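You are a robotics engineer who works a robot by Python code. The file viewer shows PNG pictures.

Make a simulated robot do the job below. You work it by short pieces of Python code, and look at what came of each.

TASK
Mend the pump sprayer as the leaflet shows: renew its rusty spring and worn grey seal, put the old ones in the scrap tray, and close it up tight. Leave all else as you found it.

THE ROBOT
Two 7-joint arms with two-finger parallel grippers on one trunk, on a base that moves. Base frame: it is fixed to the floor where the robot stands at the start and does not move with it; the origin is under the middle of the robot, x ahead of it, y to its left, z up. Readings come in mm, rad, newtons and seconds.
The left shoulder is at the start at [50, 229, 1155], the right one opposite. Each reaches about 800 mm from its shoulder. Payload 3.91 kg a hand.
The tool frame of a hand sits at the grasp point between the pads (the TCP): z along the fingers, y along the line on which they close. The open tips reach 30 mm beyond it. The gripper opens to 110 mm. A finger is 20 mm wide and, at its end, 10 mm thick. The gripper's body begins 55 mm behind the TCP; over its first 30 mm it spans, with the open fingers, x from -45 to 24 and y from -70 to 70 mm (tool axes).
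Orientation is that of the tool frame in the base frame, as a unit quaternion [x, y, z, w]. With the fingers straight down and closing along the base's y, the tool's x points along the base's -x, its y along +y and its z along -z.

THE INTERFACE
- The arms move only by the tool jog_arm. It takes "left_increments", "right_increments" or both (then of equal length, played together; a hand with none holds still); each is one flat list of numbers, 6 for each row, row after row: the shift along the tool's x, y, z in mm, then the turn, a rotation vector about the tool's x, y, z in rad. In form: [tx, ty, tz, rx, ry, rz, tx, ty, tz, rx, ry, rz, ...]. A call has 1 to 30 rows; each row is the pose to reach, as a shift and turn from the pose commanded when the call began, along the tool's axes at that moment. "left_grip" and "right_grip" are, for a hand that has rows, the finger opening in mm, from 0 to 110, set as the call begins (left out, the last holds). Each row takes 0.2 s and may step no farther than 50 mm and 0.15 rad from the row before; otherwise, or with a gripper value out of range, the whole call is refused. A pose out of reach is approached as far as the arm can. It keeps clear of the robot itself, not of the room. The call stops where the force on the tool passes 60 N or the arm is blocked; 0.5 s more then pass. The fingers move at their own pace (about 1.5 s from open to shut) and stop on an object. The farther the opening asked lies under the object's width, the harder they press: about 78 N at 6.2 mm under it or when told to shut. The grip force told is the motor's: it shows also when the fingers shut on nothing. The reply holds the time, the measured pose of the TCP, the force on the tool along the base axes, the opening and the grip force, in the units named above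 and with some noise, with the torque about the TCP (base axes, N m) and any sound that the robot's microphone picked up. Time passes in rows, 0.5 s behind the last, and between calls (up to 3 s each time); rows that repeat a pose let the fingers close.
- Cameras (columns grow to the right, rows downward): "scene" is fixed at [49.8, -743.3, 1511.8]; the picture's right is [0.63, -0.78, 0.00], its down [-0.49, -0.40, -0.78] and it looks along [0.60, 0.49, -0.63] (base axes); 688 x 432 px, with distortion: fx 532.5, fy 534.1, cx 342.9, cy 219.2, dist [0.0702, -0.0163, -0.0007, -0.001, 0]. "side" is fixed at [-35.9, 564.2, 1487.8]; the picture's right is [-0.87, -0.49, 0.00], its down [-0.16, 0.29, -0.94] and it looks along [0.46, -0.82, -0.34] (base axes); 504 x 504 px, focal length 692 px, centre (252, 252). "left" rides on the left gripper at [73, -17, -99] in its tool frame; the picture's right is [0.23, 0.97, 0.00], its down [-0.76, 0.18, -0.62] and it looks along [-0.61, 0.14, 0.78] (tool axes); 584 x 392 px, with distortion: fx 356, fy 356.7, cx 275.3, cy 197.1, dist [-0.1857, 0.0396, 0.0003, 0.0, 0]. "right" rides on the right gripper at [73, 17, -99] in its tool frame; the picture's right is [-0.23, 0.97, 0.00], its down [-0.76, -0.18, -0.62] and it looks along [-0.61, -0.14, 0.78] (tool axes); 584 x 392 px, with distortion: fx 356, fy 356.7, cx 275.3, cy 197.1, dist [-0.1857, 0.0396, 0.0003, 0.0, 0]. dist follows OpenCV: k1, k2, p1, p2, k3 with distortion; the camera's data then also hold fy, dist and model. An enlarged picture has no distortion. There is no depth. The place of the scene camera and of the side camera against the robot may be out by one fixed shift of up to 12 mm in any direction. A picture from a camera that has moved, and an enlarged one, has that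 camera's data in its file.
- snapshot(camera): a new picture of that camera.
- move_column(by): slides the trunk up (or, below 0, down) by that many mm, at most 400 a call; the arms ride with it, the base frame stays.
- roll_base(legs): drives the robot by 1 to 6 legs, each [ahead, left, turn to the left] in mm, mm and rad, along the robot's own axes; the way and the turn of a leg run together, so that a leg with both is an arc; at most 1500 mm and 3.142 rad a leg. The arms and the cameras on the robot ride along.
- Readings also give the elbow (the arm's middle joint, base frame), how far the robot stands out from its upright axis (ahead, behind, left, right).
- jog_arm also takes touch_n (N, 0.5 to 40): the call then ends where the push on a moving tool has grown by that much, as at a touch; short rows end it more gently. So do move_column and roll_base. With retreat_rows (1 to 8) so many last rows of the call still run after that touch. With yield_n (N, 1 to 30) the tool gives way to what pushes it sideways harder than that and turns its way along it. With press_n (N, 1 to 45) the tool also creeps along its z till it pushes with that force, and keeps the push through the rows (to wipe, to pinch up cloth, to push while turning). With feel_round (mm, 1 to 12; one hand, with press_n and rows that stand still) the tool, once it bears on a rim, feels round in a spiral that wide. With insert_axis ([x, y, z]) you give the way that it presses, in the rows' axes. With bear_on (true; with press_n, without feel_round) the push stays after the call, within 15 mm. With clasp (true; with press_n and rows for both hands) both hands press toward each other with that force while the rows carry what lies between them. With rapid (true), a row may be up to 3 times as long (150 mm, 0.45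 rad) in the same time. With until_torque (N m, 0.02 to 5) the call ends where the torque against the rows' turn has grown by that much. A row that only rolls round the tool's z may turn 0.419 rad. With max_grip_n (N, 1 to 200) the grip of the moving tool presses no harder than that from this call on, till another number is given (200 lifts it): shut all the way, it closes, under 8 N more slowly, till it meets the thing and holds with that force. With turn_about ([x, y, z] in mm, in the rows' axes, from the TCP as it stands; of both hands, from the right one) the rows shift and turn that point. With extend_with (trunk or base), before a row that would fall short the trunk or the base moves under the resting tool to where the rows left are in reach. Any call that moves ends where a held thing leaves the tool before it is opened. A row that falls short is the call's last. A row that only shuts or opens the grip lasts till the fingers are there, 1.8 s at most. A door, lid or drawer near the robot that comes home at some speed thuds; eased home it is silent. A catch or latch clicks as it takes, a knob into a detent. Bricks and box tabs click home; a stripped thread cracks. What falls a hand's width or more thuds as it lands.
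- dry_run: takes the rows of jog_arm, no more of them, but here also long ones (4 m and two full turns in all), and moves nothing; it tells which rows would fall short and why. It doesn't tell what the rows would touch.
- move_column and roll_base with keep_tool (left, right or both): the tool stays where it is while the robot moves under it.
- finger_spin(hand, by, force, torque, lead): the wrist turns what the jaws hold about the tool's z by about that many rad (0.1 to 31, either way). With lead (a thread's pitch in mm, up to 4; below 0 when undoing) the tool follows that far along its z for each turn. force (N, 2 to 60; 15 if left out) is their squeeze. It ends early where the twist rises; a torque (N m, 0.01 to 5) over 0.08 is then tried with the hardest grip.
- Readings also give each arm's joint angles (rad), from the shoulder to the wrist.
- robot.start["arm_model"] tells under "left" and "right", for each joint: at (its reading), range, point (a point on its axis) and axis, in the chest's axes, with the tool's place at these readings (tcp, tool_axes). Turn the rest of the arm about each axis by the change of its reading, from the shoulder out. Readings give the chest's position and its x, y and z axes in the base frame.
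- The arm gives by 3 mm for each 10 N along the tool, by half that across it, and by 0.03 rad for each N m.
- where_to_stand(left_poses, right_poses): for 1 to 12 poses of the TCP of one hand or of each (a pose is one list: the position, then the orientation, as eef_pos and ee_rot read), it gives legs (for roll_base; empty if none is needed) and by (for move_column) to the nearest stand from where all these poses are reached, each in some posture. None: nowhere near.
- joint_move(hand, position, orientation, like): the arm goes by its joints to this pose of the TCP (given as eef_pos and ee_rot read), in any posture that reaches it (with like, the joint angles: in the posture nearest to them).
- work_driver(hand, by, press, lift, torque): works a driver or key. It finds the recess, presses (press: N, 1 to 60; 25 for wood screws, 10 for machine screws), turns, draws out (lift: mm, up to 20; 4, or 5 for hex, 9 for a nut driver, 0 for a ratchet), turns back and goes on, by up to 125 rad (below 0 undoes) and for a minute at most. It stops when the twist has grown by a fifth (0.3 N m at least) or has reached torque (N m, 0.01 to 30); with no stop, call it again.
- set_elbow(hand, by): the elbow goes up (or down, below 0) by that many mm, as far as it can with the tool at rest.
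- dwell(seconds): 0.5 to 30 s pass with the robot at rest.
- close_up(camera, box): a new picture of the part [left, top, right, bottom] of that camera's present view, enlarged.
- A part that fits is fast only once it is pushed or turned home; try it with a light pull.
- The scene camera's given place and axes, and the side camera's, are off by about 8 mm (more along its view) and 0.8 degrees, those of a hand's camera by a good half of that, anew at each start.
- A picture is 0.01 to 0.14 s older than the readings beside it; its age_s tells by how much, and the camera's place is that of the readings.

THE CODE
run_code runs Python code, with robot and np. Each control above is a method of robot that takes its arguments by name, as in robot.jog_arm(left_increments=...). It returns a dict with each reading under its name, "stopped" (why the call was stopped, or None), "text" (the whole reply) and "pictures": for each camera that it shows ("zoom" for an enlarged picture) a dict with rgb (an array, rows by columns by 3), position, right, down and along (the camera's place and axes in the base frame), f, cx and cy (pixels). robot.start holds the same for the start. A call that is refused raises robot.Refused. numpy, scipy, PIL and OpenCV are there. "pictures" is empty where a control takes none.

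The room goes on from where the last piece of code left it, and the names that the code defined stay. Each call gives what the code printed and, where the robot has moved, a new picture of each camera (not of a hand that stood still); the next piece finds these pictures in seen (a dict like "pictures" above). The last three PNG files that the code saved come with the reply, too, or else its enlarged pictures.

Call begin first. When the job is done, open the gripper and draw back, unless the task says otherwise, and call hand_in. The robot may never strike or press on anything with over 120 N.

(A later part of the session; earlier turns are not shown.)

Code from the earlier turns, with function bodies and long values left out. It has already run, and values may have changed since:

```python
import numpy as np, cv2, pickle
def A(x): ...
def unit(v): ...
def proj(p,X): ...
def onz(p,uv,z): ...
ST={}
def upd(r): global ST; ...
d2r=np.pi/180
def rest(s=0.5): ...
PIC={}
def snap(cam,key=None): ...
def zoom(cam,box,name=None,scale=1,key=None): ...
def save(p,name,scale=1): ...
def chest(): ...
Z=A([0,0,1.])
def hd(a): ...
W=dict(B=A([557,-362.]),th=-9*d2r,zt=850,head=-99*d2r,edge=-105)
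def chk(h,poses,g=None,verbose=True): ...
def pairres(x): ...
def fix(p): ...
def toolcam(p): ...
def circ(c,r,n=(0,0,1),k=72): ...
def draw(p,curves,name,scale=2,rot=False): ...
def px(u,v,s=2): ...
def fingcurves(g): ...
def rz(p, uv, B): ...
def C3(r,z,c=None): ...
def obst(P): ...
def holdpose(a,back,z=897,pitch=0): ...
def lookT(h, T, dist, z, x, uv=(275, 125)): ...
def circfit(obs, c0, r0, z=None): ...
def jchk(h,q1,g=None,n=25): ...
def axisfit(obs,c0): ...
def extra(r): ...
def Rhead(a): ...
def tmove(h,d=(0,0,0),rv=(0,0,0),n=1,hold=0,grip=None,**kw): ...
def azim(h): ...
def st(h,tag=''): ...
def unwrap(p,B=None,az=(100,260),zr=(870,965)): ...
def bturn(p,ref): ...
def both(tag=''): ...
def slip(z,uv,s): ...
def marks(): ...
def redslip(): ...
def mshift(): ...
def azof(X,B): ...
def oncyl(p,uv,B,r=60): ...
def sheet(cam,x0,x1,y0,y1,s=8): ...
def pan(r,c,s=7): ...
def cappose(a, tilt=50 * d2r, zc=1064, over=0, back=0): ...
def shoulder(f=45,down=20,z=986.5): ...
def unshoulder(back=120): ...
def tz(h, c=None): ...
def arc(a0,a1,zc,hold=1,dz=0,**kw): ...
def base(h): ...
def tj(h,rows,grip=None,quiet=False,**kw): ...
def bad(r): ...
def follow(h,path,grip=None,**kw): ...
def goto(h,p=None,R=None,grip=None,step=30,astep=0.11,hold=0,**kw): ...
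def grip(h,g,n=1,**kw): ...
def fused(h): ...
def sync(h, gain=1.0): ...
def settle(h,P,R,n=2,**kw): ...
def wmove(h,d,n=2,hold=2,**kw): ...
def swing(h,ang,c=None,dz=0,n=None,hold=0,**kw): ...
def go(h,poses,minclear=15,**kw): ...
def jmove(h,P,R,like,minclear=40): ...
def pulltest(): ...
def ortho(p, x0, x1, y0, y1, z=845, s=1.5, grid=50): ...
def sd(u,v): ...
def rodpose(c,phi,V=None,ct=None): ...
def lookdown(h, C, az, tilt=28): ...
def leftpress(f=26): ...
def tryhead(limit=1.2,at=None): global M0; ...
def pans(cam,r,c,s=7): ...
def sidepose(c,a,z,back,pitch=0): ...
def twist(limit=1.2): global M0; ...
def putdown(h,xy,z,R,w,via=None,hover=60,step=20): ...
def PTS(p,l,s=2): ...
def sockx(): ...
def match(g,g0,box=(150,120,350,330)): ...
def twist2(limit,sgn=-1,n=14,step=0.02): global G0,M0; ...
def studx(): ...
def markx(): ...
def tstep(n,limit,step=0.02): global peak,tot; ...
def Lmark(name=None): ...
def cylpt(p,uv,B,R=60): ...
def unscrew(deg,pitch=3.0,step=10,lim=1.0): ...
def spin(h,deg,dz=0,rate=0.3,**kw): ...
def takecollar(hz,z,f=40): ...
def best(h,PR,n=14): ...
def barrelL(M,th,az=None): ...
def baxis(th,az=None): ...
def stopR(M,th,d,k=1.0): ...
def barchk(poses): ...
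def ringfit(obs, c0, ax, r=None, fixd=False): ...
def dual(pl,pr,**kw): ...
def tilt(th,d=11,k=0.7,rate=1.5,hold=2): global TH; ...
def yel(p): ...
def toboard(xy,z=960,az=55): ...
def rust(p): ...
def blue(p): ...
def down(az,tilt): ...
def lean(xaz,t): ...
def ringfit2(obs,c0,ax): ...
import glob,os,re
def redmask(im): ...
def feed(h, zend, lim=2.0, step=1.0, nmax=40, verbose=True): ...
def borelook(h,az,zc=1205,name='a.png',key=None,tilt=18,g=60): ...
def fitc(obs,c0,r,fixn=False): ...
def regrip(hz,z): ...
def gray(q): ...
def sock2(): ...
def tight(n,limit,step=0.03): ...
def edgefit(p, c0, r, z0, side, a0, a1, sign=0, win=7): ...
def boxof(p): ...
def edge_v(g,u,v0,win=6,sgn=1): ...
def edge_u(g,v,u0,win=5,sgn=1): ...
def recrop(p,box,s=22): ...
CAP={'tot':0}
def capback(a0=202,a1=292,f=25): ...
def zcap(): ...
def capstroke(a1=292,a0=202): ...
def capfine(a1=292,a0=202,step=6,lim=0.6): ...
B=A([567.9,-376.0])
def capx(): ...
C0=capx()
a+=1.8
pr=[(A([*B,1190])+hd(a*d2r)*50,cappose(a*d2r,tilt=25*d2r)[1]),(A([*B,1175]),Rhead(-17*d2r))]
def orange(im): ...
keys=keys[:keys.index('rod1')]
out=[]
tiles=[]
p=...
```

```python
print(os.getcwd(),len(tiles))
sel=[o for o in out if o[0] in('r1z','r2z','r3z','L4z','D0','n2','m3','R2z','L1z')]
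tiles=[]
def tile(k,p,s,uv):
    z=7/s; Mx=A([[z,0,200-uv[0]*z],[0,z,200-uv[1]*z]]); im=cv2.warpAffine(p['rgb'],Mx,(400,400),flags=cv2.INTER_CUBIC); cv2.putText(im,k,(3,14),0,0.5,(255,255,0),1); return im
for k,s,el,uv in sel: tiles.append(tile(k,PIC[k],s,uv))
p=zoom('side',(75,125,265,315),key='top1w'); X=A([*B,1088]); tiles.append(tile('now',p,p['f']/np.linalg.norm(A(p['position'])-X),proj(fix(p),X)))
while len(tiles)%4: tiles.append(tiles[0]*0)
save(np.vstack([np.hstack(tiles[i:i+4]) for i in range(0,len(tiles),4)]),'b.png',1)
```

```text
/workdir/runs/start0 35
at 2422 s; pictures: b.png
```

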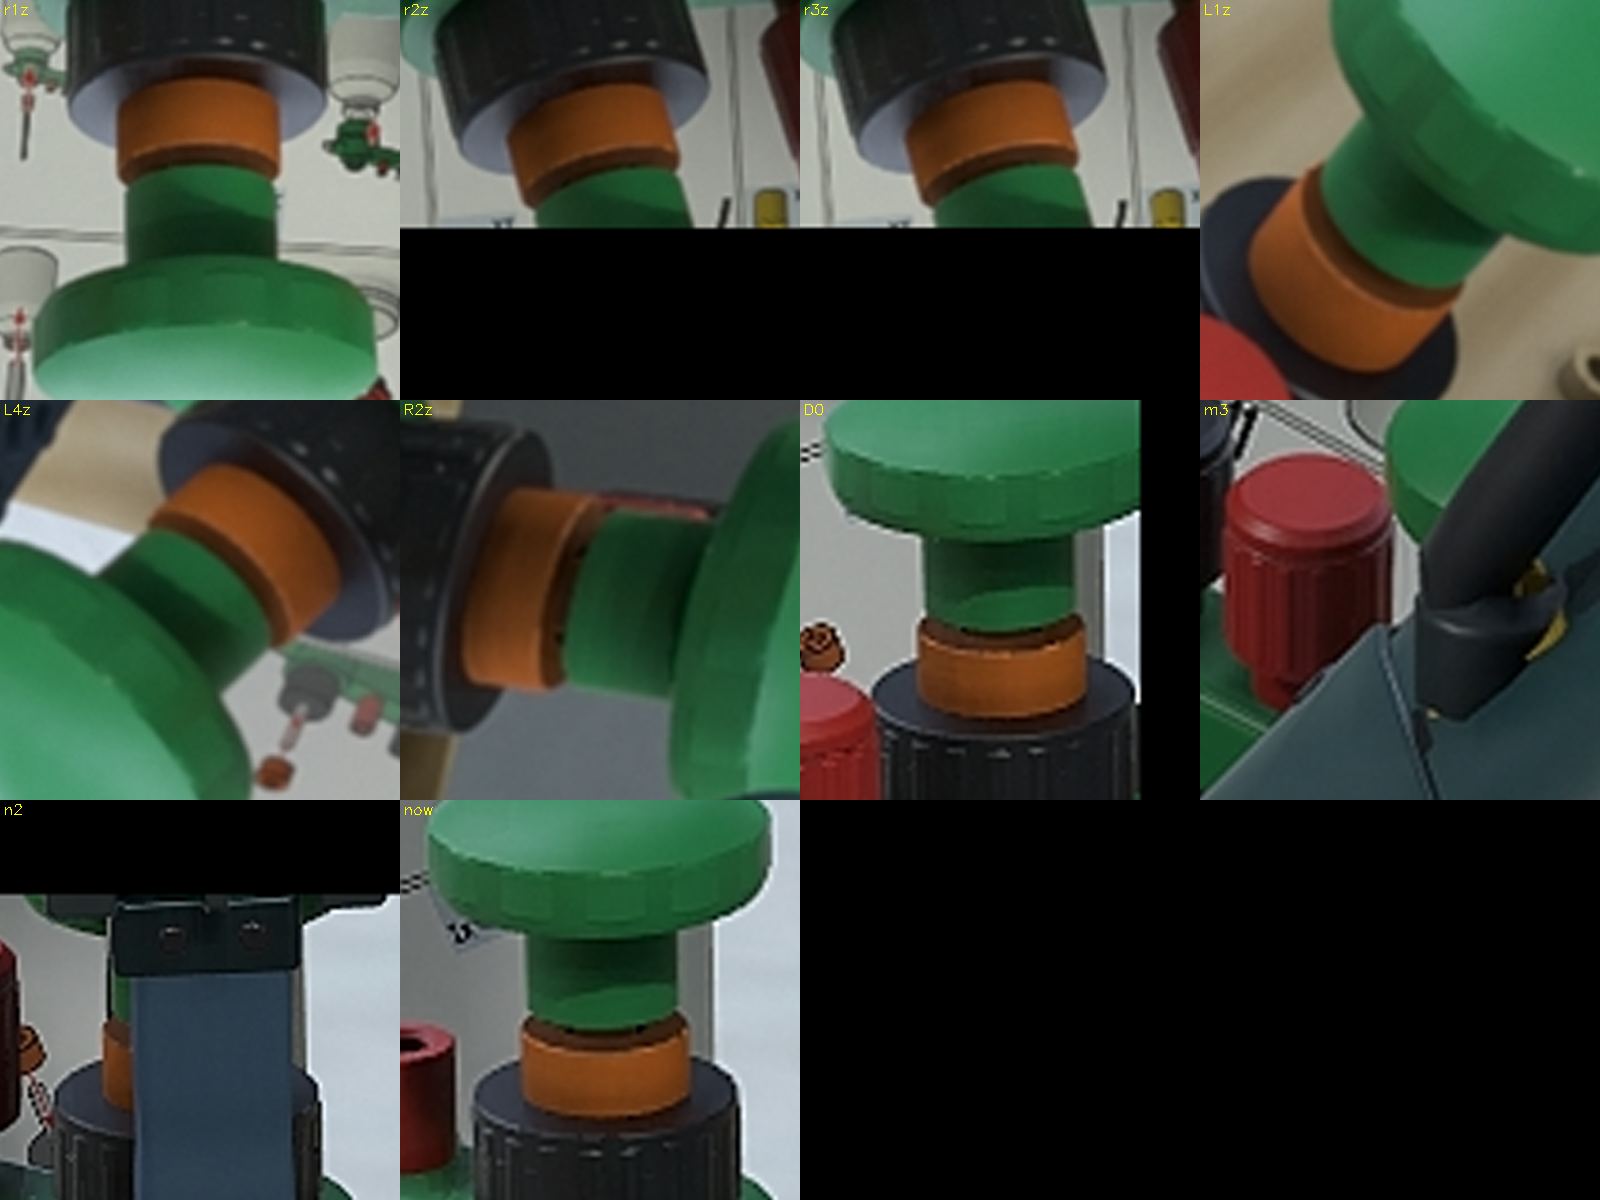

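```python
def rect(p,c,s=8,w=36,z0=985,z1=1130):
    # picture laid on the upright plane through the axis, facing the camera
    q=fix(p); d=unit(A([*(A(q['position'])[:2]-c),0])); t=np.cross(Z,d)
    Y,X=np.meshgrid(np.arange(z1,z0,-1/s),np.arange(-w,w,1/s),indexing='ij')
    Pw=A([*c,0])+X[...,None]*t+Y[...,None]*Z
    uv=proj(q,Pw.reshape(-1,3)).reshape(*X.shape,2).astype(np.float32)
    return cv2.remap(p['rgb'],uv[...,0],uv[...,1],cv2.INTER_CUBIC)
I0=rect(PIC['D0'],A([560,-365.8])); I1=rect(PIC['top1w'],A([567.3,-376.2]))
save(np.hstack([I0,I1]),'c.png',1)
def shift(box):
    T=cv2.cvtColor(I0,cv2.COLOR_RGB2GRAY).astype(np.float32)[box[1]:box[3],box[0]:box[2]]
    G=cv2.cvtColor(I1,cv2.COLOR_RGB2GRAY).astype(np.float32)[box[1]-20:box[3]+20,box[0]-20:box[2]+20]
    f=lambda a: cv2.Sobel(cv2.GaussianBlur(a,(0,0),3),cv2.CV_32F,0,1)
    r=cv2.matchTemplate(f(G),f(T),cv2.TM_CCOEFF_NORMED); _,v,_,l=cv2.minMaxLoc(r); y=l[1]
    dy=0.5*(r[y-1,l[0]]-r[y+1,l[0]])/(r[y-1,l[0]]-2*r[y,l[0]]+r[y+1,l[0]]) if 0<y<40 else 0
    return (l[0]-20)/8,round(-(y+dy-20)/8,2),round(v,2)
for n,b in (('knob top',(150,30,420,110)),('knob disc',(150,150,420,300)),('cap rim',(200,470,420,540)),('cap foot',(200,580,420,680))): print(n,shift(b))
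```

```text
knob top (0.0, np.float32(0.16), 0.87)
knob disc (0.0, np.float32(0.32), 0.81)
cap rim (-1.125, np.float32(0.17), 0.8)
cap foot (-0.375, np.float32(0.16), 0.94)
at 2422 s; pictures: c.png
```

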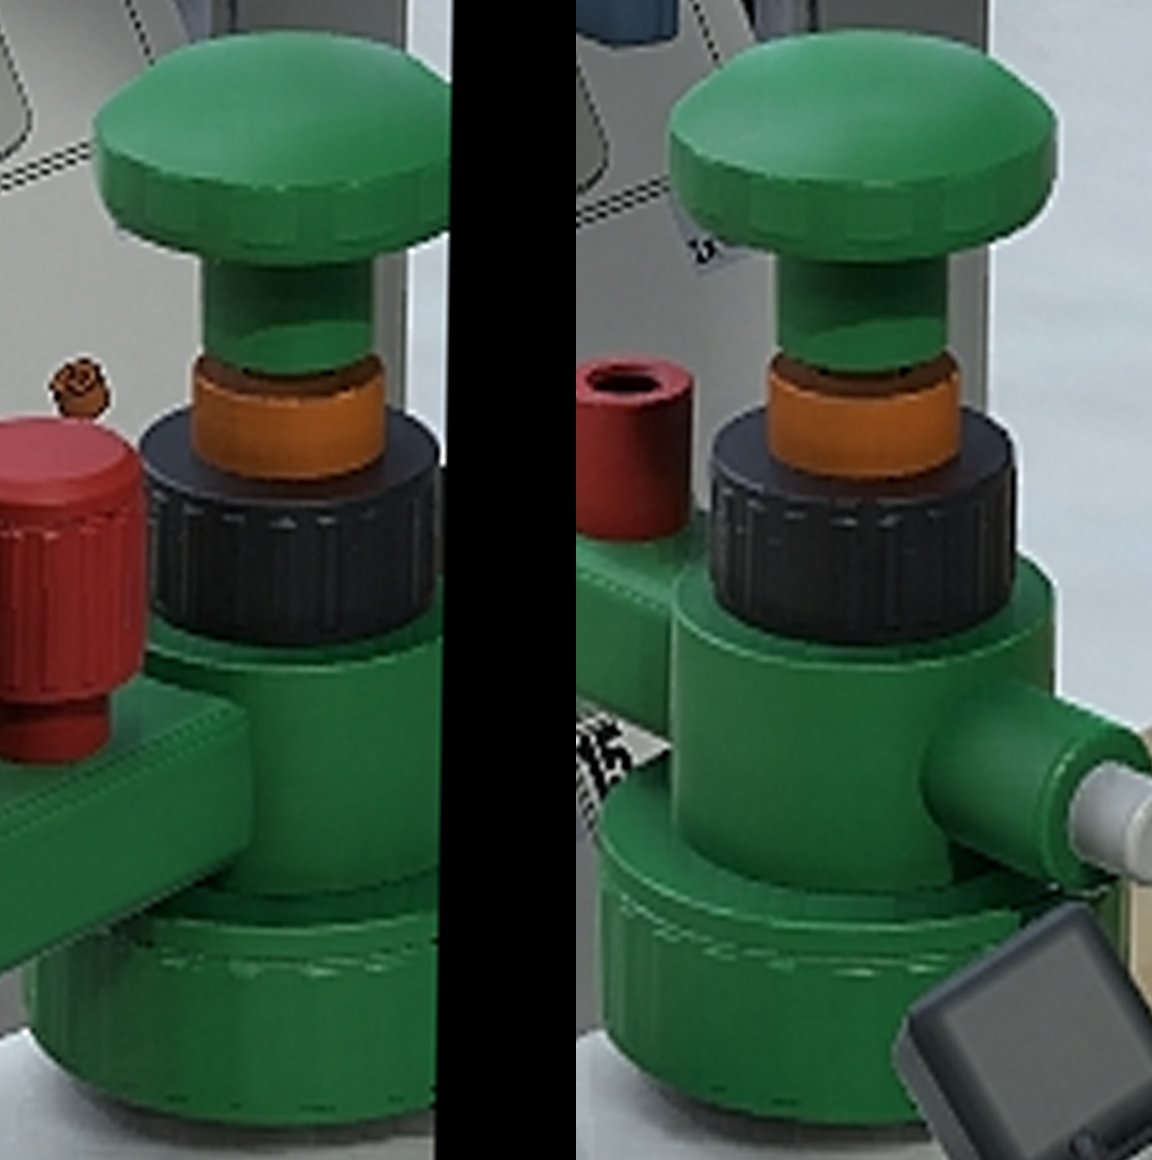

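```python
B=A([567.3,-376.2]); W['B']=B
Rt=Rhead(-17*d2r)
goto('right',A([*B,1135]),Rt,step=10,grip=62); sync('right')
r=goto('right',A([*B,1073]),Rt,step=5,touch_n=3); rest(); st('right')
if not r['stopped']:
    grip('left',94,n=3,max_grip_n=50)
    grip('right',0,n=6,max_grip_n=12); grip('right',1,n=3,max_grip_n=78); rest(); both()
    r=upd(robot.set_elbow(hand='left',by=140)); rest(); both()
p=zoom('left',(175,40,405,200),'a.png',2,key='zq0')
p=zoom('side',(182,365,222,405),'b.png',1,key='Lm7')
p=zoom('right',(130,0,430,220),'c.png',1,key='zr0')
```

```text
r p [ 567.6 -376.  1072.5] az -16.9 F [-0.5  0.7  0. ] T [ 0.   -0.01 -0.01] gap 62.9 gf 0.1 q7 1.1
 r p [ 568.  -375.6 1072.8] az -16.9 F [ 1.4 -1.5 -0.7] T [ 0.21 -0.17 -0.03] gap 46.8 gf 74.8 q7 1.107
      left F [-1.1 -0.1 31. ] T [-0.55 -0.47  0.05] 105.7 45.9 [ 548.1 -359.4  986.3]
 r p [ 567.9 -375.7 1072.8] az -16.8 F [ 1.5 -1.6 -0.1] T [ 0.22 -0.14  0.01] gap 46.8 gf 74.9 q7 1.101
      left F [-1.4  2.6 36.1] T [-0.54 -0.66 -0.02] 105.6 45.8 [ 548.  -359.4  986.1]
at 2434 s; pictures: scene, right, side, a.png, b.png, c.png
```

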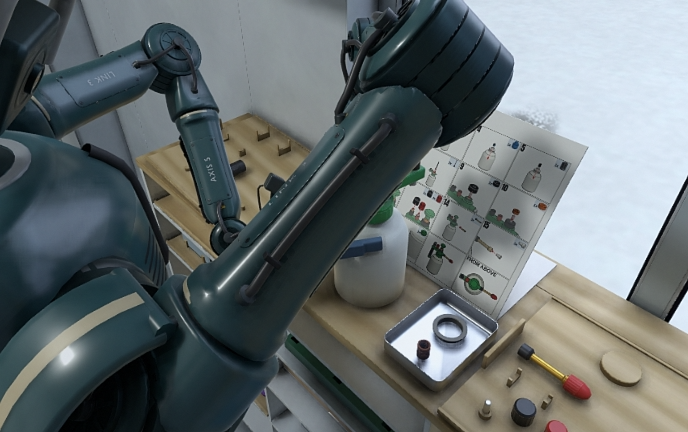

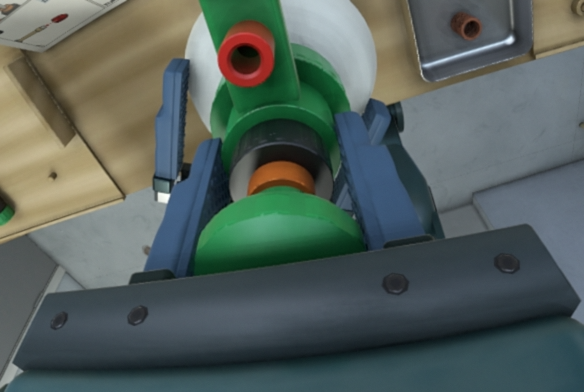

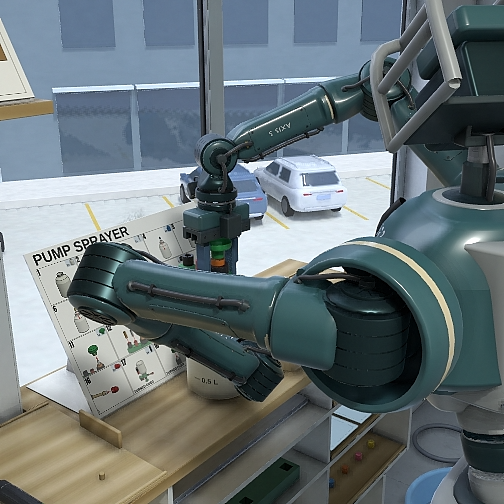

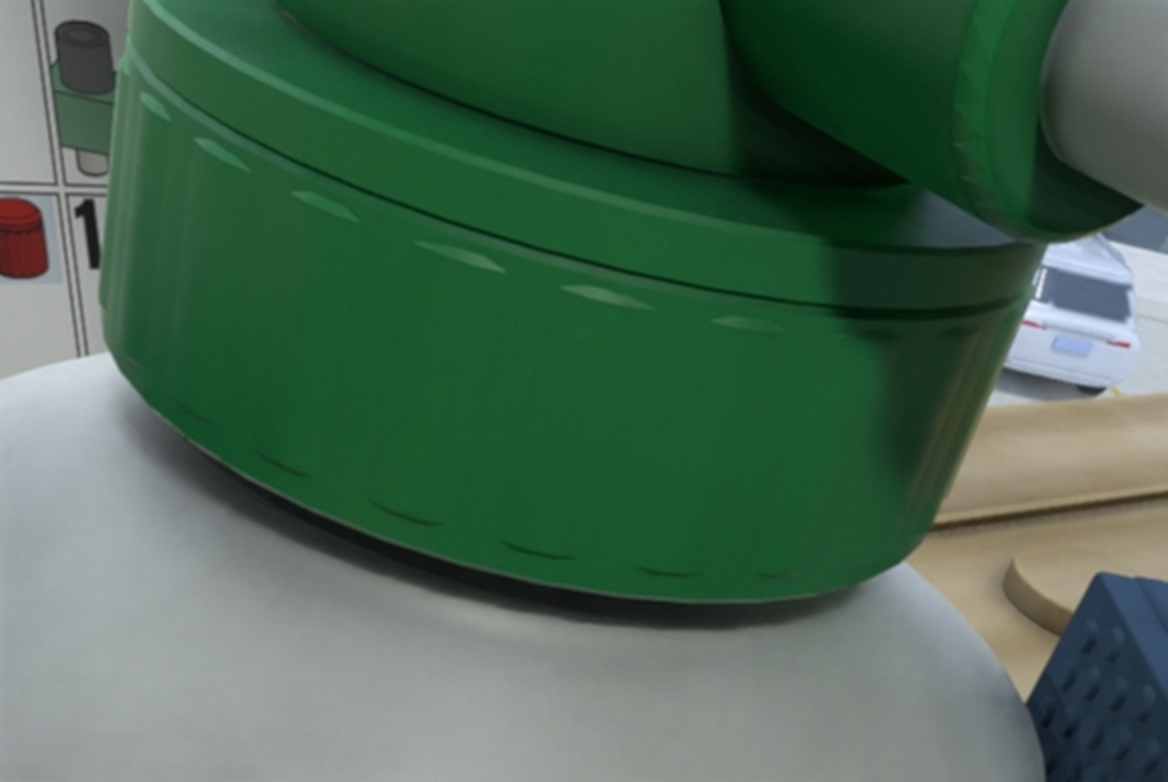

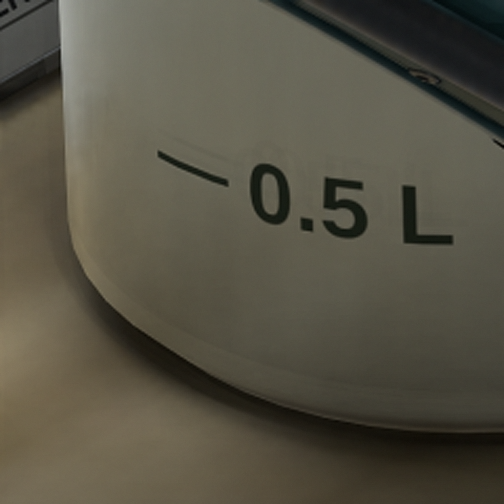

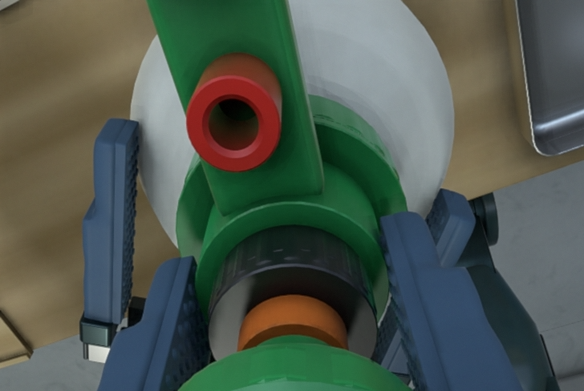

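```python
def zmeas():
    p=zoom('left',(175,40,405,200)); im=p['rgb'].astype(np.float32)
    g=cv2.GaussianBlur(im[...,1],(0,0),0.7); us=np.arange(120,400,2); v0=np.interp(us,[100,150,200,250,300,350,400],[59,82,102,119,133,144,152]); vs=[]
    for u,v in zip(us,v0):
        v=int(round(v)); col=g[v-16:v+8,u]; d=col[:-4]+col[4:]-2*col[2:-2]; k=int(np.clip(d.argmax(),1,len(d)-2))
        vs.append(v-16+2+k+0.5*(d[k-1]-d[k+1])/(d[k-1]-2*d[k]+d[k+1]+1e-9))
    e=A(vs)-v0; m=np.median(e); gro=e[np.abs(e-m)<1.2].mean()
    b=cv2.GaussianBlur(im[...,2],(0,0),0.7)
    sl=np.mean([edge_v(b,u,int(round(np.interp(u,[0,50],[189,177]))),6,1) for u in range(4,36)])
    br=cv2.GaussianBlur(im[...,2]-im[...,0],(0,0),0.7)
    sr=np.mean([edge_v(br,u,int(round(np.interp(u,[455,480,500],[284,309,332]))),7,1) for u in range(460,498)])
    return gro,sl,sr
def sock3(): return gray(zoom('right',(200,10,300,100)))
Z0=zmeas(); K0=markx()[0]; G0=sock3(); HA0=azim('right'); LOG=[]
print(Z0,zmeas())
def zstep(deg,n,lim=1.5,hold=3):
    for i in range(n):
        r=tmove('right',rv=(0,0,-deg*d2r),n=1,hold=hold); T=ST['right_wrist_torque'][2]; z=A(zmeas())-A(Z0)
        mk=match(markx()[0],K0,(240,155,460,255)); sk=match(sock3(),G0,(170,110,370,320))
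        th=926-(azim('right')-HA0); LOG.append((th,T,*z,mk[0]))
        print('th %.1f T %.2f  groove %.2f shL %.2f shR %.2f'%(th,T,*z),'mark',mk[:2],'sock',sk[:2],ST['right_force'],ST['right_finger_gap'])
        if abs(T)>lim or bad(r): return False
    return True
zstep(3,28)
```

```text
(np.float64(-0.41084952594565), np.float64(183.40564359106892), np.float64(305.46442919066214)) (np.float64(-0.4042671955495643), np.float64(183.41082154060058), np.float64(305.4583362163627))
th 924.7 T -0.90  groove 0.11 shL -0.01 shR 0.01 mark (5, -1) sock (0, 0) [0.0, 0.5, 0.1] 46.8
th 922.9 T -1.41  groove 0.40 shL -0.09 shR -0.18 mark (9, 0) sock (0, 0) [2.4, 0.4, -0.6] 46.8
th 919.6 T -1.37  groove 0.48 shL -0.17 shR -0.20 mark (10, -1) sock (0, 0) [3.6, 1.4, -0.2] 46.8
th 916.4 T -1.13  groove 0.50 shL -0.20 shR -0.15 mark (10, 0) sock (0, 0) [2.7, 1.0, -0.5] 46.8
th 913.2 T -1.08  groove 0.40 shL -0.17 shR -0.15 mark (10, 0) sock (0, 0) [3.8, 0.3, 0.0] 46.8
th 909.9 T -1.06  groove 0.28 shL -0.22 shR -0.02 mark (10, 0) sock (1, 0) [2.1, -0.1, -0.7] 46.8
th 906.9 T -0.88  groove 0.28 shL -0.26 shR -0.19 mark (9, 0) sock (1, 0) [5.6, 0.5, -0.2] 46.8
th 903.4 T -0.83  groove 0.09 shL -0.30 shR -0.14 mark (9, 0) sock (1, 0) [5.3, 1.1, -0.1] 46.8
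th 900.5 T -0.72  groove -0.11 shL -0.29 shR -0.14 mark (8, 0) sock (1, 0) [2.9, -0.4, -0.2] 46.8
th 897.3 T -0.64  groove -0.29 shL -0.34 shR -0.16 mark (7, 0) sock (1, 0) [2.5, 0.0, 0.3] 46.8
th 894.3 T -0.58  groove -0.49 shL -0.35 shR -0.20 mark (6, 0) sock (1, -1) [3.6, -0.6, 0.2] 46.8
th 890.9 T -0.49  groove -0.69 shL -0.34 shR -0.11 mark (5, -1) sock (1, -1) [4.0, -0.8, 0.4] 46.8
th 888.0 T -0.42  groove -0.91 shL -0.34 shR -0.05 mark (5, 0) sock (1, -1) [4.3, -0.6, -0.2] 46.8
th 884.9 T -0.41  groove -1.14 shL -0.36 shR -0.12 mark (4, 0) sock (1, -1) [2.9, -1.7, -0.4] 46.8
th 881.7 T -0.34  groove -1.37 shL -0.34 shR -0.06 mark (3, 0) sock (1, -1) [3.5, -0.3, -0.7] 46.8
th 878.6 T -0.27  groove -1.64 shL -0.34 shR -0.04 mark (2, -1) sock (1, -1) [3.6, -1.0, -0.1] 46.8
th 875.5 T -0.19  groove -1.85 shL -0.34 shR -0.11 mark (2, -1) sock (1, -1) [3.7, -0.8, -0.1] 46.8
th 872.6 T -0.20  groove -2.05 shL -0.33 shR -0.05 mark (1, -1) sock (1, -1) [4.0, -1.1, -0.5] 46.8
th 869.4 T -0.14  groove -2.29 shL -0.31 shR -0.10 mark (1, -1) sock (1, -1) [5.5, 0.1, -0.1] 46.8
th 866.3 T -0.08  groove -2.54 shL -0.29 shR -0.07 mark (0, -1) sock (1, -1) [2.5, -1.6, -1.3] 46.8
th 863.3 T -0.10  groove -2.82 shL -0.28 shR -0.07 mark (0, -1) sock (1, -1) [3.6, -0.5, 0.3] 46.8
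th 860.2 T -0.10  groove -3.15 shL -0.26 shR -0.08 mark (0, -1) sock (1, -1) [4.1, -1.7, -0.5] 46.8
th 857.1 T -0.06  groove -3.42 shL -0.29 shR -0.04 mark (0, -1) sock (1, -1) [3.9, -0.3, 0.5] 46.8
th 854.0 T -0.10  groove -3.77 shL -0.25 shR -0.05 mark (0, -1) sock (1, -1) [3.6, -1.1, 1.1] 46.8
th 851.3 T -0.08  groove -4.06 shL -0.24 shR -0.06 mark (0, -1) sock (1, -1) [2.4, -1.0, 0.6] 46.8
th 848.3 T -0.07  groove -4.35 shL -0.23 shR -0.02 mark (0, -1) sock (1, -1) [4.4, -1.3, 0.0] 46.8
th 845.1 T -0.11  groove -4.68 shL -0.21 shR -0.03 mark (-1, -1) sock (1, -1) [2.3, -2.6, 0.7] 46.8
th 842.5 T -0.09  groove -4.86 shL -0.19 shR -0.12 mark (0, -1) sock (1, -1) [4.7, -3.1, 0.1] 46.8
at 2460 s; pictures: scene, right, side, 3538_zoom.png, 3539_zoom.png, 3540_zoom.png
```

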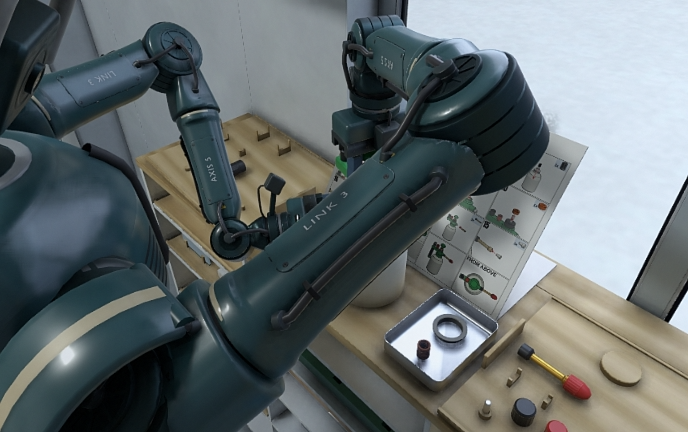

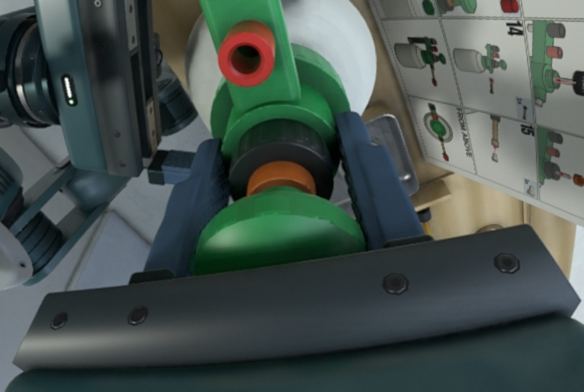

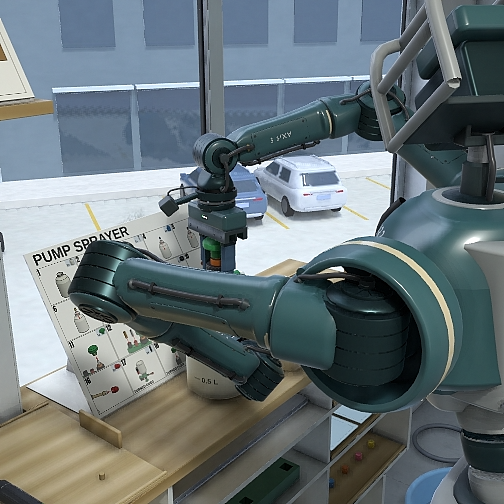

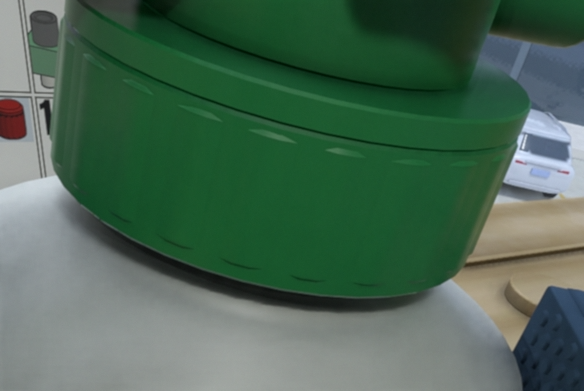

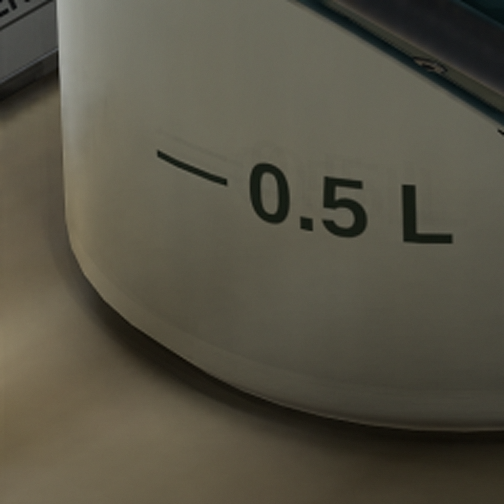

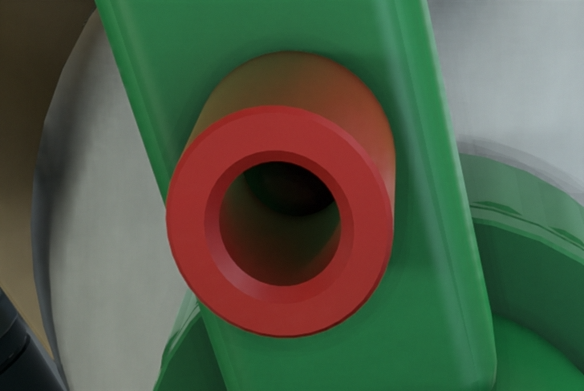

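```python
LOGB=list(LOG); LOG=[]
zstep(-3,32,lim=1.75)
for i in range(6):
    rest(1.0); z=A(zmeas())-A(Z0); print('T %.2f th %.1f'%(ST['right_wrist_torque'][2],926-(azim('right')-HA0)),z)
zoom('right',(130,0,430,220),'c.png',1)
```

```text
th 844.4 T 0.07  groove -4.69 shL -0.22 shR -0.15 mark (-1, -1) sock (1, -1) [3.8, -2.7, 0.9] 46.8
th 847.4 T 0.06  groove -4.40 shL -0.24 shR -0.09 mark (-1, -1) sock (1, -1) [3.7, -0.8, 0.0] 46.8
th 850.3 T 0.06  groove -4.10 shL -0.26 shR -0.09 mark (-1, -1) sock (1, -1) [3.3, -1.7, -0.3] 46.8
th 853.4 T 0.08  groove -3.81 shL -0.28 shR -0.06 mark (-1, -1) sock (1, -1) [2.9, -1.3, -0.5] 46.8
th 856.4 T 0.06  groove -3.49 shL -0.28 shR -0.09 mark (-1, -1) sock (1, -1) [3.1, -1.0, 0.7] 46.8
th 859.5 T 0.03  groove -3.12 shL -0.29 shR -0.07 mark (-1, -1) sock (1, -1) [5.4, -2.4, -0.3] 46.8
th 862.8 T 0.09  groove -2.78 shL -0.33 shR -0.09 mark (-1, -1) sock (1, -1) [3.1, -1.5, 1.2] 46.8
th 865.5 T 0.05  groove -2.50 shL -0.36 shR -0.05 mark (-1, -1) sock (1, -1) [2.6, -0.7, -0.3] 46.8
th 868.5 T 0.09  groove -2.26 shL -0.35 shR -0.04 mark (-1, -1) sock (1, -1) [2.0, -2.8, -0.2] 46.8
th 871.4 T 0.14  groove -2.08 shL -0.38 shR -0.08 mark (-1, -2) sock (1, -1) [3.0, -1.2, 0.2] 46.8
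th 874.4 T 0.17  groove -1.81 shL -0.40 shR -0.02 mark (-1, -1) sock (1, -1) [3.1, -2.5, 0.9] 46.8
th 877.0 T 0.23  groove -1.69 shL -0.38 shR -0.12 mark (-1, -1) sock (1, -1) [2.5, -2.3, 0.5] 46.8
th 880.1 T 0.26  groove -1.40 shL -0.39 shR -0.01 mark (-2, -2) sock (1, -1) [2.3, -2.5, 0.8] 46.8
th 883.0 T 0.31  groove -1.16 shL -0.43 shR -0.12 mark (-2, -2) sock (1, -1) [4.3, -2.9, -0.4] 46.8
th 885.8 T 0.37  groove -1.00 shL -0.41 shR -0.03 mark (-2, -2) sock (1, -1) [2.0, -2.6, -0.8] 46.8
th 888.6 T 0.55  groove -0.88 shL -0.39 shR -0.07 mark (-3, -2) sock (1, -1) [2.8, -3.6, 0.0] 46.8
th 891.6 T 0.53  groove -0.72 shL -0.38 shR -0.02 mark (-3, -2) sock (1, -1) [2.2, -2.0, 0.4] 46.8
th 894.4 T 0.56  groove -0.59 shL -0.35 shR -0.17 mark (-4, -2) sock (1, -1) [2.2, -2.3, -0.1] 46.8
th 897.3 T 0.61  groove -0.47 shL -0.35 shR -0.08 mark (-4, -2) sock (1, -1) [3.6, -2.2, -0.6] 46.8
th 900.0 T 0.71  groove -0.34 shL -0.35 shR -0.11 mark (-5, -2) sock (1, -1) [2.8, -2.0, -0.4] 46.8
th 903.2 T 0.84  groove -0.19 shL -0.32 shR -0.14 mark (-6, -2) sock (1, -1) [1.5, -4.1, 0.3] 46.8
th 906.0 T 0.93  groove -0.02 shL -0.31 shR -0.09 mark (-6, -2) sock (1, -1) [3.0, -2.4, 0.2] 46.8
th 908.6 T 0.94  groove 0.09 shL -0.27 shR -0.09 mark (-7, -3) sock (1, -1) [3.1, -3.9, 0.5] 46.8
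th 911.3 T 1.29  groove 0.23 shL -0.25 shR -0.16 mark (-7, -3) sock (1, -1) [2.6, -4.8, -0.3] 46.8
th 914.2 T 1.21  groove 0.27 shL -0.24 shR 0.00 mark (-8, -3) sock (0, -1) [1.8, -2.2, -0.2] 46.8
th 916.8 T 1.44  groove 0.36 shL -0.24 shR -0.03 mark (-9, -3) sock (0, -1) [0.0, -4.2, 0.3] 46.8
th 919.6 T 1.40  groove 0.42 shL -0.22 shR -0.04 mark (-9, -3) sock (0, 0) [-0.1, -3.8, 0.0] 46.8
th 922.8 T 1.45  groove 0.49 shL -0.22 shR -0.09 mark (-10, -4) sock (-14, 4) [0.9, -5.8, -0.1] 46.8
th 925.9 T 1.33  groove 0.57 shL -0.24 shR -0.09 mark (-10, -4) sock (-37, 6) [0.8, -4.6, -0.2] 46.7
th 929.4 T 1.07  groove 0.59 shL -0.20 shR -0.19 mark (-10, -4) sock (-64, 18) [0.4, -2.5, 1.3] 46.6
th 933.9 T 0.53  groove 0.59 shL -0.21 shR -0.05 mark (-8, -4) sock (-101, 38) [-0.6, -2.7, 0.2] 46.2
th 936.7 T 0.73  groove 0.58 shL -0.20 shR -0.08 mark (-7, -4) sock (-122, 54) [-0.7, -3.9, -0.4] 46.0
T 0.67 th 936.9 [ 0.64 -0.24 -0.21]
T 0.66 th 937.1 [ 0.69 -0.25 -0.14]
T 0.59 th 937.1 [ 0.72 -0.24 -0.09]
T 0.61 th 937.2 [ 0.75 -0.23 -0.16]
T 0.58 th 937.2 [ 0.75 -0.22 -0.15]
T 0.57 th 937.2 [ 0.76 -0.26 -0.15]
at 2494 s; pictures: scene, right, side, c.png
```

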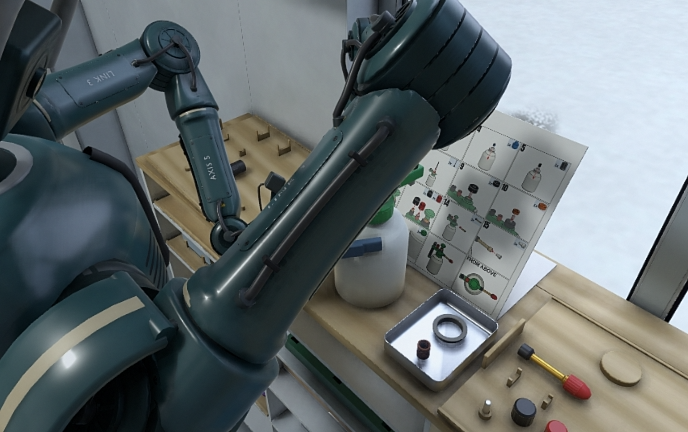

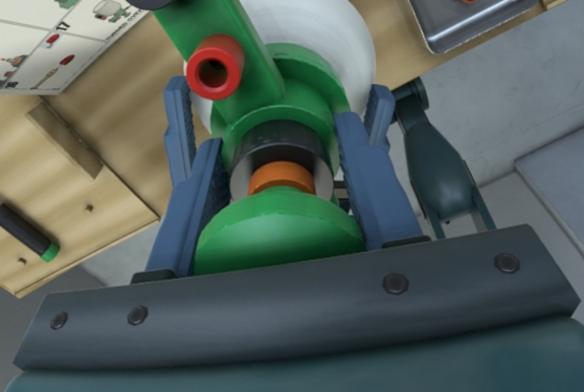

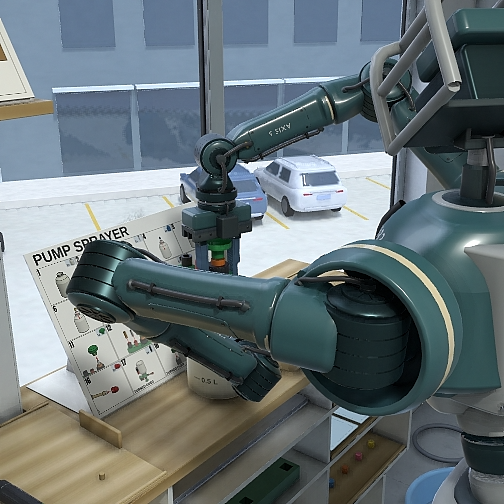

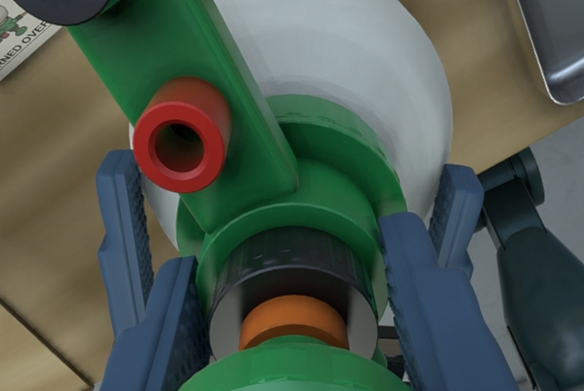

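```python
def beamaz():
    p=snap('right'); im=p['rgb'].astype(int); m=((im[...,0]>2.2*im[...,1])&(im[...,0]>2.0*im[...,2])&(im[...,0]>70)&(im[...,2]>0.55*im[...,1])).astype(np.uint8)
    m[:,400:]=0; m[230:]=0
    n,lab,stt,cen=cv2.connectedComponentsWithStats(m); k=1+stt[1:,4].argmax()
    X=onz(toolcam(p),cen[k],ST['right_eef_pos'][2]*0+3.0)
    return azim('right')-np.degrees(np.arctan2(X[1],X[0])),np.hypot(*X[:2])
print(beamaz(),azim('right'))
grip('left',92,n=3,max_grip_n=62); rest(); both()
def fstep(deg,n,lim):
    for i in range(n):
        r=tmove('right',rv=(0,0,deg*d2r),n=1,hold=3); T=ST['right_wrist_torque'][2]; z=A(zmeas())-A(Z0)
        mk=match(markx()[0],K0,(240,155,460,255)); b=beamaz()[0]
        print('hand %.1f beam %.1f T %.2f  groove %.2f shL %.2f shR %.2f'%(azim('right'),b,T,*z),'mark',mk[:2],ST['right_force'],ST['right_finger_gap'],ST['left_finger_gap'])
        if abs(T)>lim or bad(r) or extra(r): return False
    return True
fstep(4,6,1.6) and fstep(2,14,2.3)
zoom('right',(100,0,430,220),'c.png',1)
```

```text
(np.float64(-14.407387674479182), np.float64(46.9527418110176)) -28.016988176734582
 r p [ 567.9 -376.7 1072.7] az -28.0 F [-0.3 -3.4  0.8] T [0.   0.03 0.6 ] gap 46.0 gf 68.0 q7 1.288
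      left F [-1.1  3.7 35.3] T [-0.62 -0.55 -0.78] 105.2 61.5 [ 549.3 -359.8  984.8]
hand -30.7 beam -15.2 T 1.18  groove 0.30 shL -0.21 shR -0.17 mark (-4, -4) [0.7, -1.6, 0.1] 46.0 105.2
hand -34.2 beam -17.0 T 1.52  groove 0.21 shL -0.17 shR -0.16 mark (-6, -5) [-0.5, -1.6, -0.4] 46.3 105.2
hand -37.7 beam -19.2 T 1.70  groove 0.17 shL -0.18 shR -0.12 mark (-8, -6) [-1.2, -3.4, 0.0] 46.2 105.2
at 2498 s; pictures: scene, right, side, c.png
```

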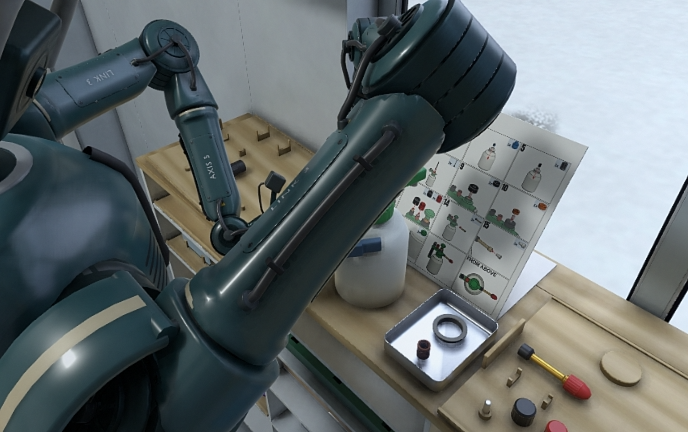

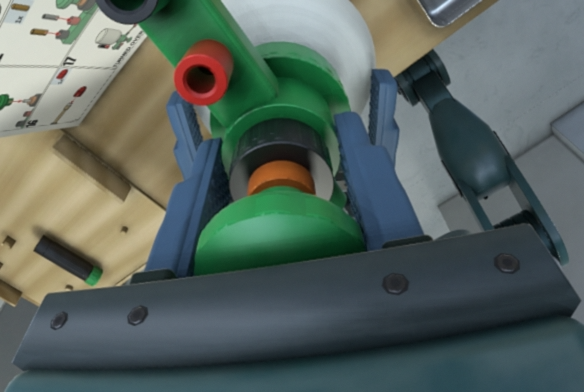

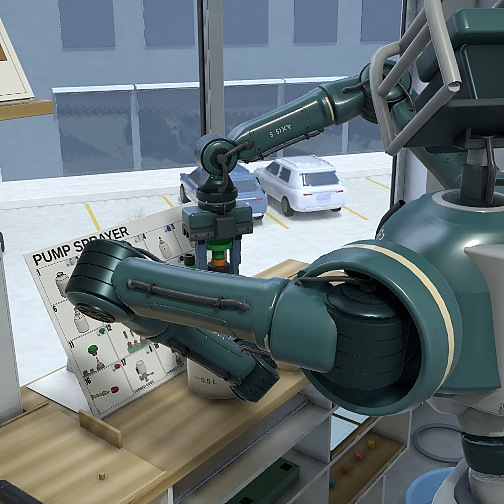

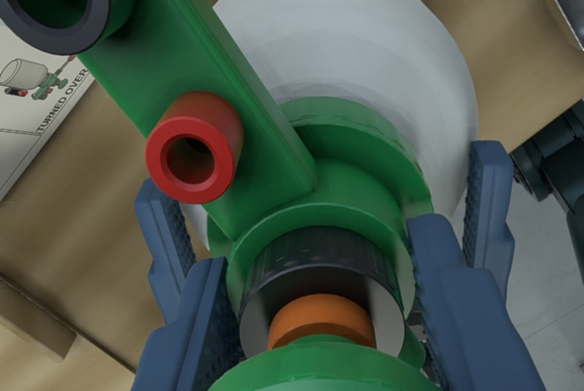

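```python
fstep(2.5,22,2.3)
for i in range(3):
    rest(0.5); print('T %.2f'%ST['right_wrist_torque'][2],beamaz()[0],A(zmeas())-A(Z0))
zoom('right',(100,0,430,220),'c.png',1)
```

```text
hand -40.2 beam -20.1 T 1.73  groove 0.21 shL -0.13 shR -0.20 mark (-8, -5) [-1.3, -4.3, -0.1] 46.6 105.2
hand -42.7 beam -21.8 T 1.75  groove 0.21 shL -0.13 shR -0.12 mark (-9, -6) [-1.1, 0.1, -0.3] 46.7 105.2
hand -45.4 beam -23.1 T 1.75  groove 0.23 shL -0.13 shR -0.20 mark (-9, -6) [-0.8, -2.5, -0.4] 46.5 105.2
hand -48.0 beam -23.9 T 1.72  groove 0.31 shL -0.11 shR -0.11 mark (-9, -6) [-1.2, -3.3, 0.8] 46.9 105.2
hand -50.7 beam -25.1 T 1.77  groove 0.38 shL -0.11 shR -0.06 mark (-10, -6) [-0.1, -3.3, 0.2] 47.0 105.2
hand -53.0 beam -26.4 T 1.62  groove 0.42 shL -0.12 shR -0.09 mark (-9, -6) [1.3, -1.1, -0.2] 47.0 105.2
hand -55.8 beam -27.5 T 1.54  groove 0.48 shL -0.11 shR -0.12 mark (-9, -6) [-1.9, -2.9, -0.7] 47.0 105.2
hand -58.6 beam -28.7 T 1.44  groove 0.50 shL -0.07 shR -0.13 mark (-9, -6) [-2.3, -2.2, 0.4] 46.9 105.2
hand -61.4 beam -29.4 T 1.22  groove 0.53 shL -0.07 shR -0.11 mark (-8, -6) [-1.9, -3.9, -0.3] 46.7 105.2
hand -64.0 beam -30.2 T 1.18  groove 0.54 shL -0.08 shR -0.12 mark (-7, -6) [-1.8, -1.0, 0.8] 46.1 105.2
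hand -66.2 beam -31.0 T 1.27  groove 0.53 shL -0.09 shR -0.04 mark (-7, -7) [-1.6, -1.5, -0.4] 46.4 105.2
hand -67.7 beam -32.2 T 1.69  groove 0.55 shL -0.07 shR -0.10 mark (-7, -7) [-1.6, -0.5, -0.2] 46.4 105.2
hand -69.6 beam -33.9 T 2.12  groove 0.58 shL -0.05 shR -0.07 mark (-10, -7) [-3.2, -1.9, 0.9] 46.4 105.2
hand -71.9 beam -36.0 T 2.29  groove 0.83 shL -0.10 shR -0.04 mark (-12, -9) [-3.2, -2.6, -0.4] 46.4 105.2
hand -73.0 beam -36.9 T 2.92  groove 1.11 shL -0.13 shR -0.13 mark (-13, -10) [-2.5, -2.4, -0.4] 46.4 105.2
T 2.90 -37.045407007005714 [ 1.14 -0.14 -0.05]
T 2.83 -37.05707164969456 [ 1.25 -0.13 -0.14]
T 2.83 -37.00996732714942 [ 1.41 -0.13 -0.2 ]
at 2514 s; pictures: scene, right, side, c.png
```

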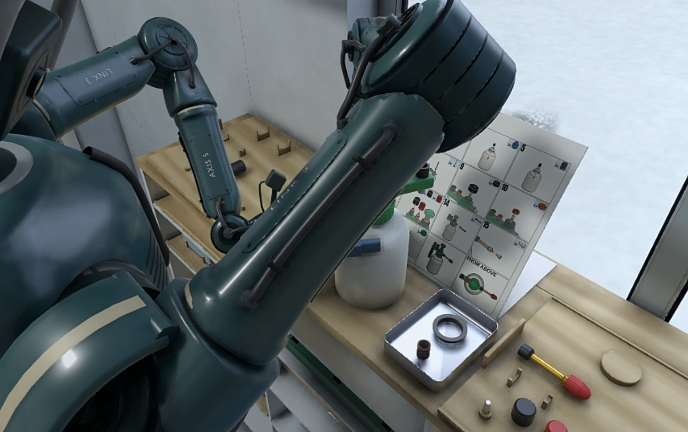

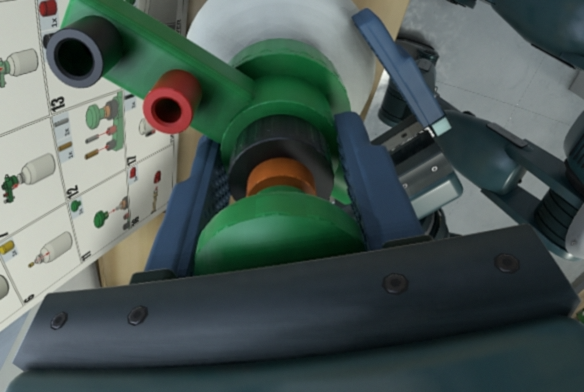

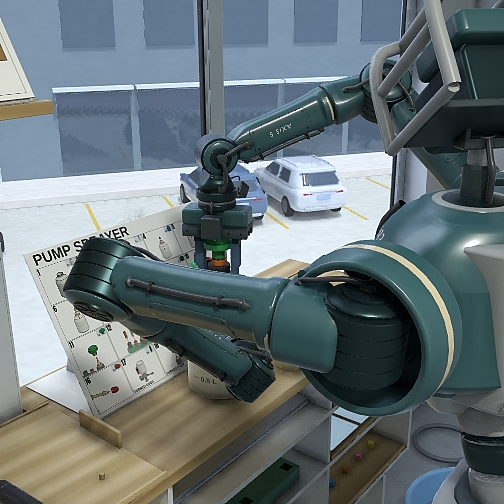

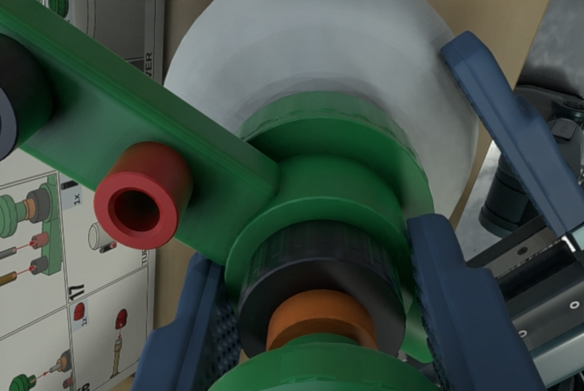

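```python
for i in range(8):
    tmove('right',rv=(0,0,-1.5*d2r),n=1,hold=2); T=ST['right_wrist_torque'][2]
    print('T %.2f beam %.1f'%(T,beamaz()[0]),A(zmeas())-A(Z0),match(markx()[0],K0,(240,155,460,255))[:2])
    if T<0.25: break
rest(4.0); print('rest T %.2f beam %.1f'%(ST['right_wrist_torque'][2],beamaz()[0]),A(zmeas())-A(Z0))
fstep(1.5,6,1.5)
for i in range(4):
    rest(1.0); print('T %.2f beam %.1f'%(ST['right_wrist_torque'][2],beamaz()[0]),A(zmeas())-A(Z0))
p=zoom('left',(175,40,405,200),'a.png',1.5)
```

```text
T 2.25 beam -37.0 [ 1.51 -0.08 -0.12] (-14, -10)
T 1.67 beam -36.7 [ 1.48 -0.06 -0.2 ] (-10, -10)
T 1.32 beam -36.0 [ 1.39 -0.05 -0.17] (-5, -10)
T 0.86 beam -35.4 [ 1.31 -0.02 -0.12] (-1, -10)
T 0.54 beam -35.0 [ 1.23  0.01 -0.11] (1, -10)
T 0.07 beam -33.8 [ 1.25  0.01 -0.09] (3, -10)
rest T 0.28 beam -33.6 [ 1.17  0.07 -0.03]
hand -69.5 beam -34.0 T 1.01  groove 1.08 shL 0.11 shR -0.06 mark (3, -9) [0.3, 0.5, -0.1] 46.1 105.2
hand -70.1 beam -34.5 T 1.31  groove 1.03 shL 0.08 shR 0.02 mark (-1, -9) [0.4, -1.8, 0.3] 46.1 105.2
hand -70.9 beam -35.1 T 1.83  groove 1.07 shL 0.12 shR -0.05 mark (-5, -9) [-1.3, -4.3, 0.2] 46.1 105.2
T 1.72 beam -35.4 [1.11 0.1  0.05]
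T 1.74 beam -35.6 [1.15 0.09 0.03]
T 1.72 beam -35.7 [ 1.19  0.1  -0.  ]
T 1.68 beam -35.7 [ 1.23  0.07 -0.05]
at 2529 s; pictures: scene, side, a.png
```

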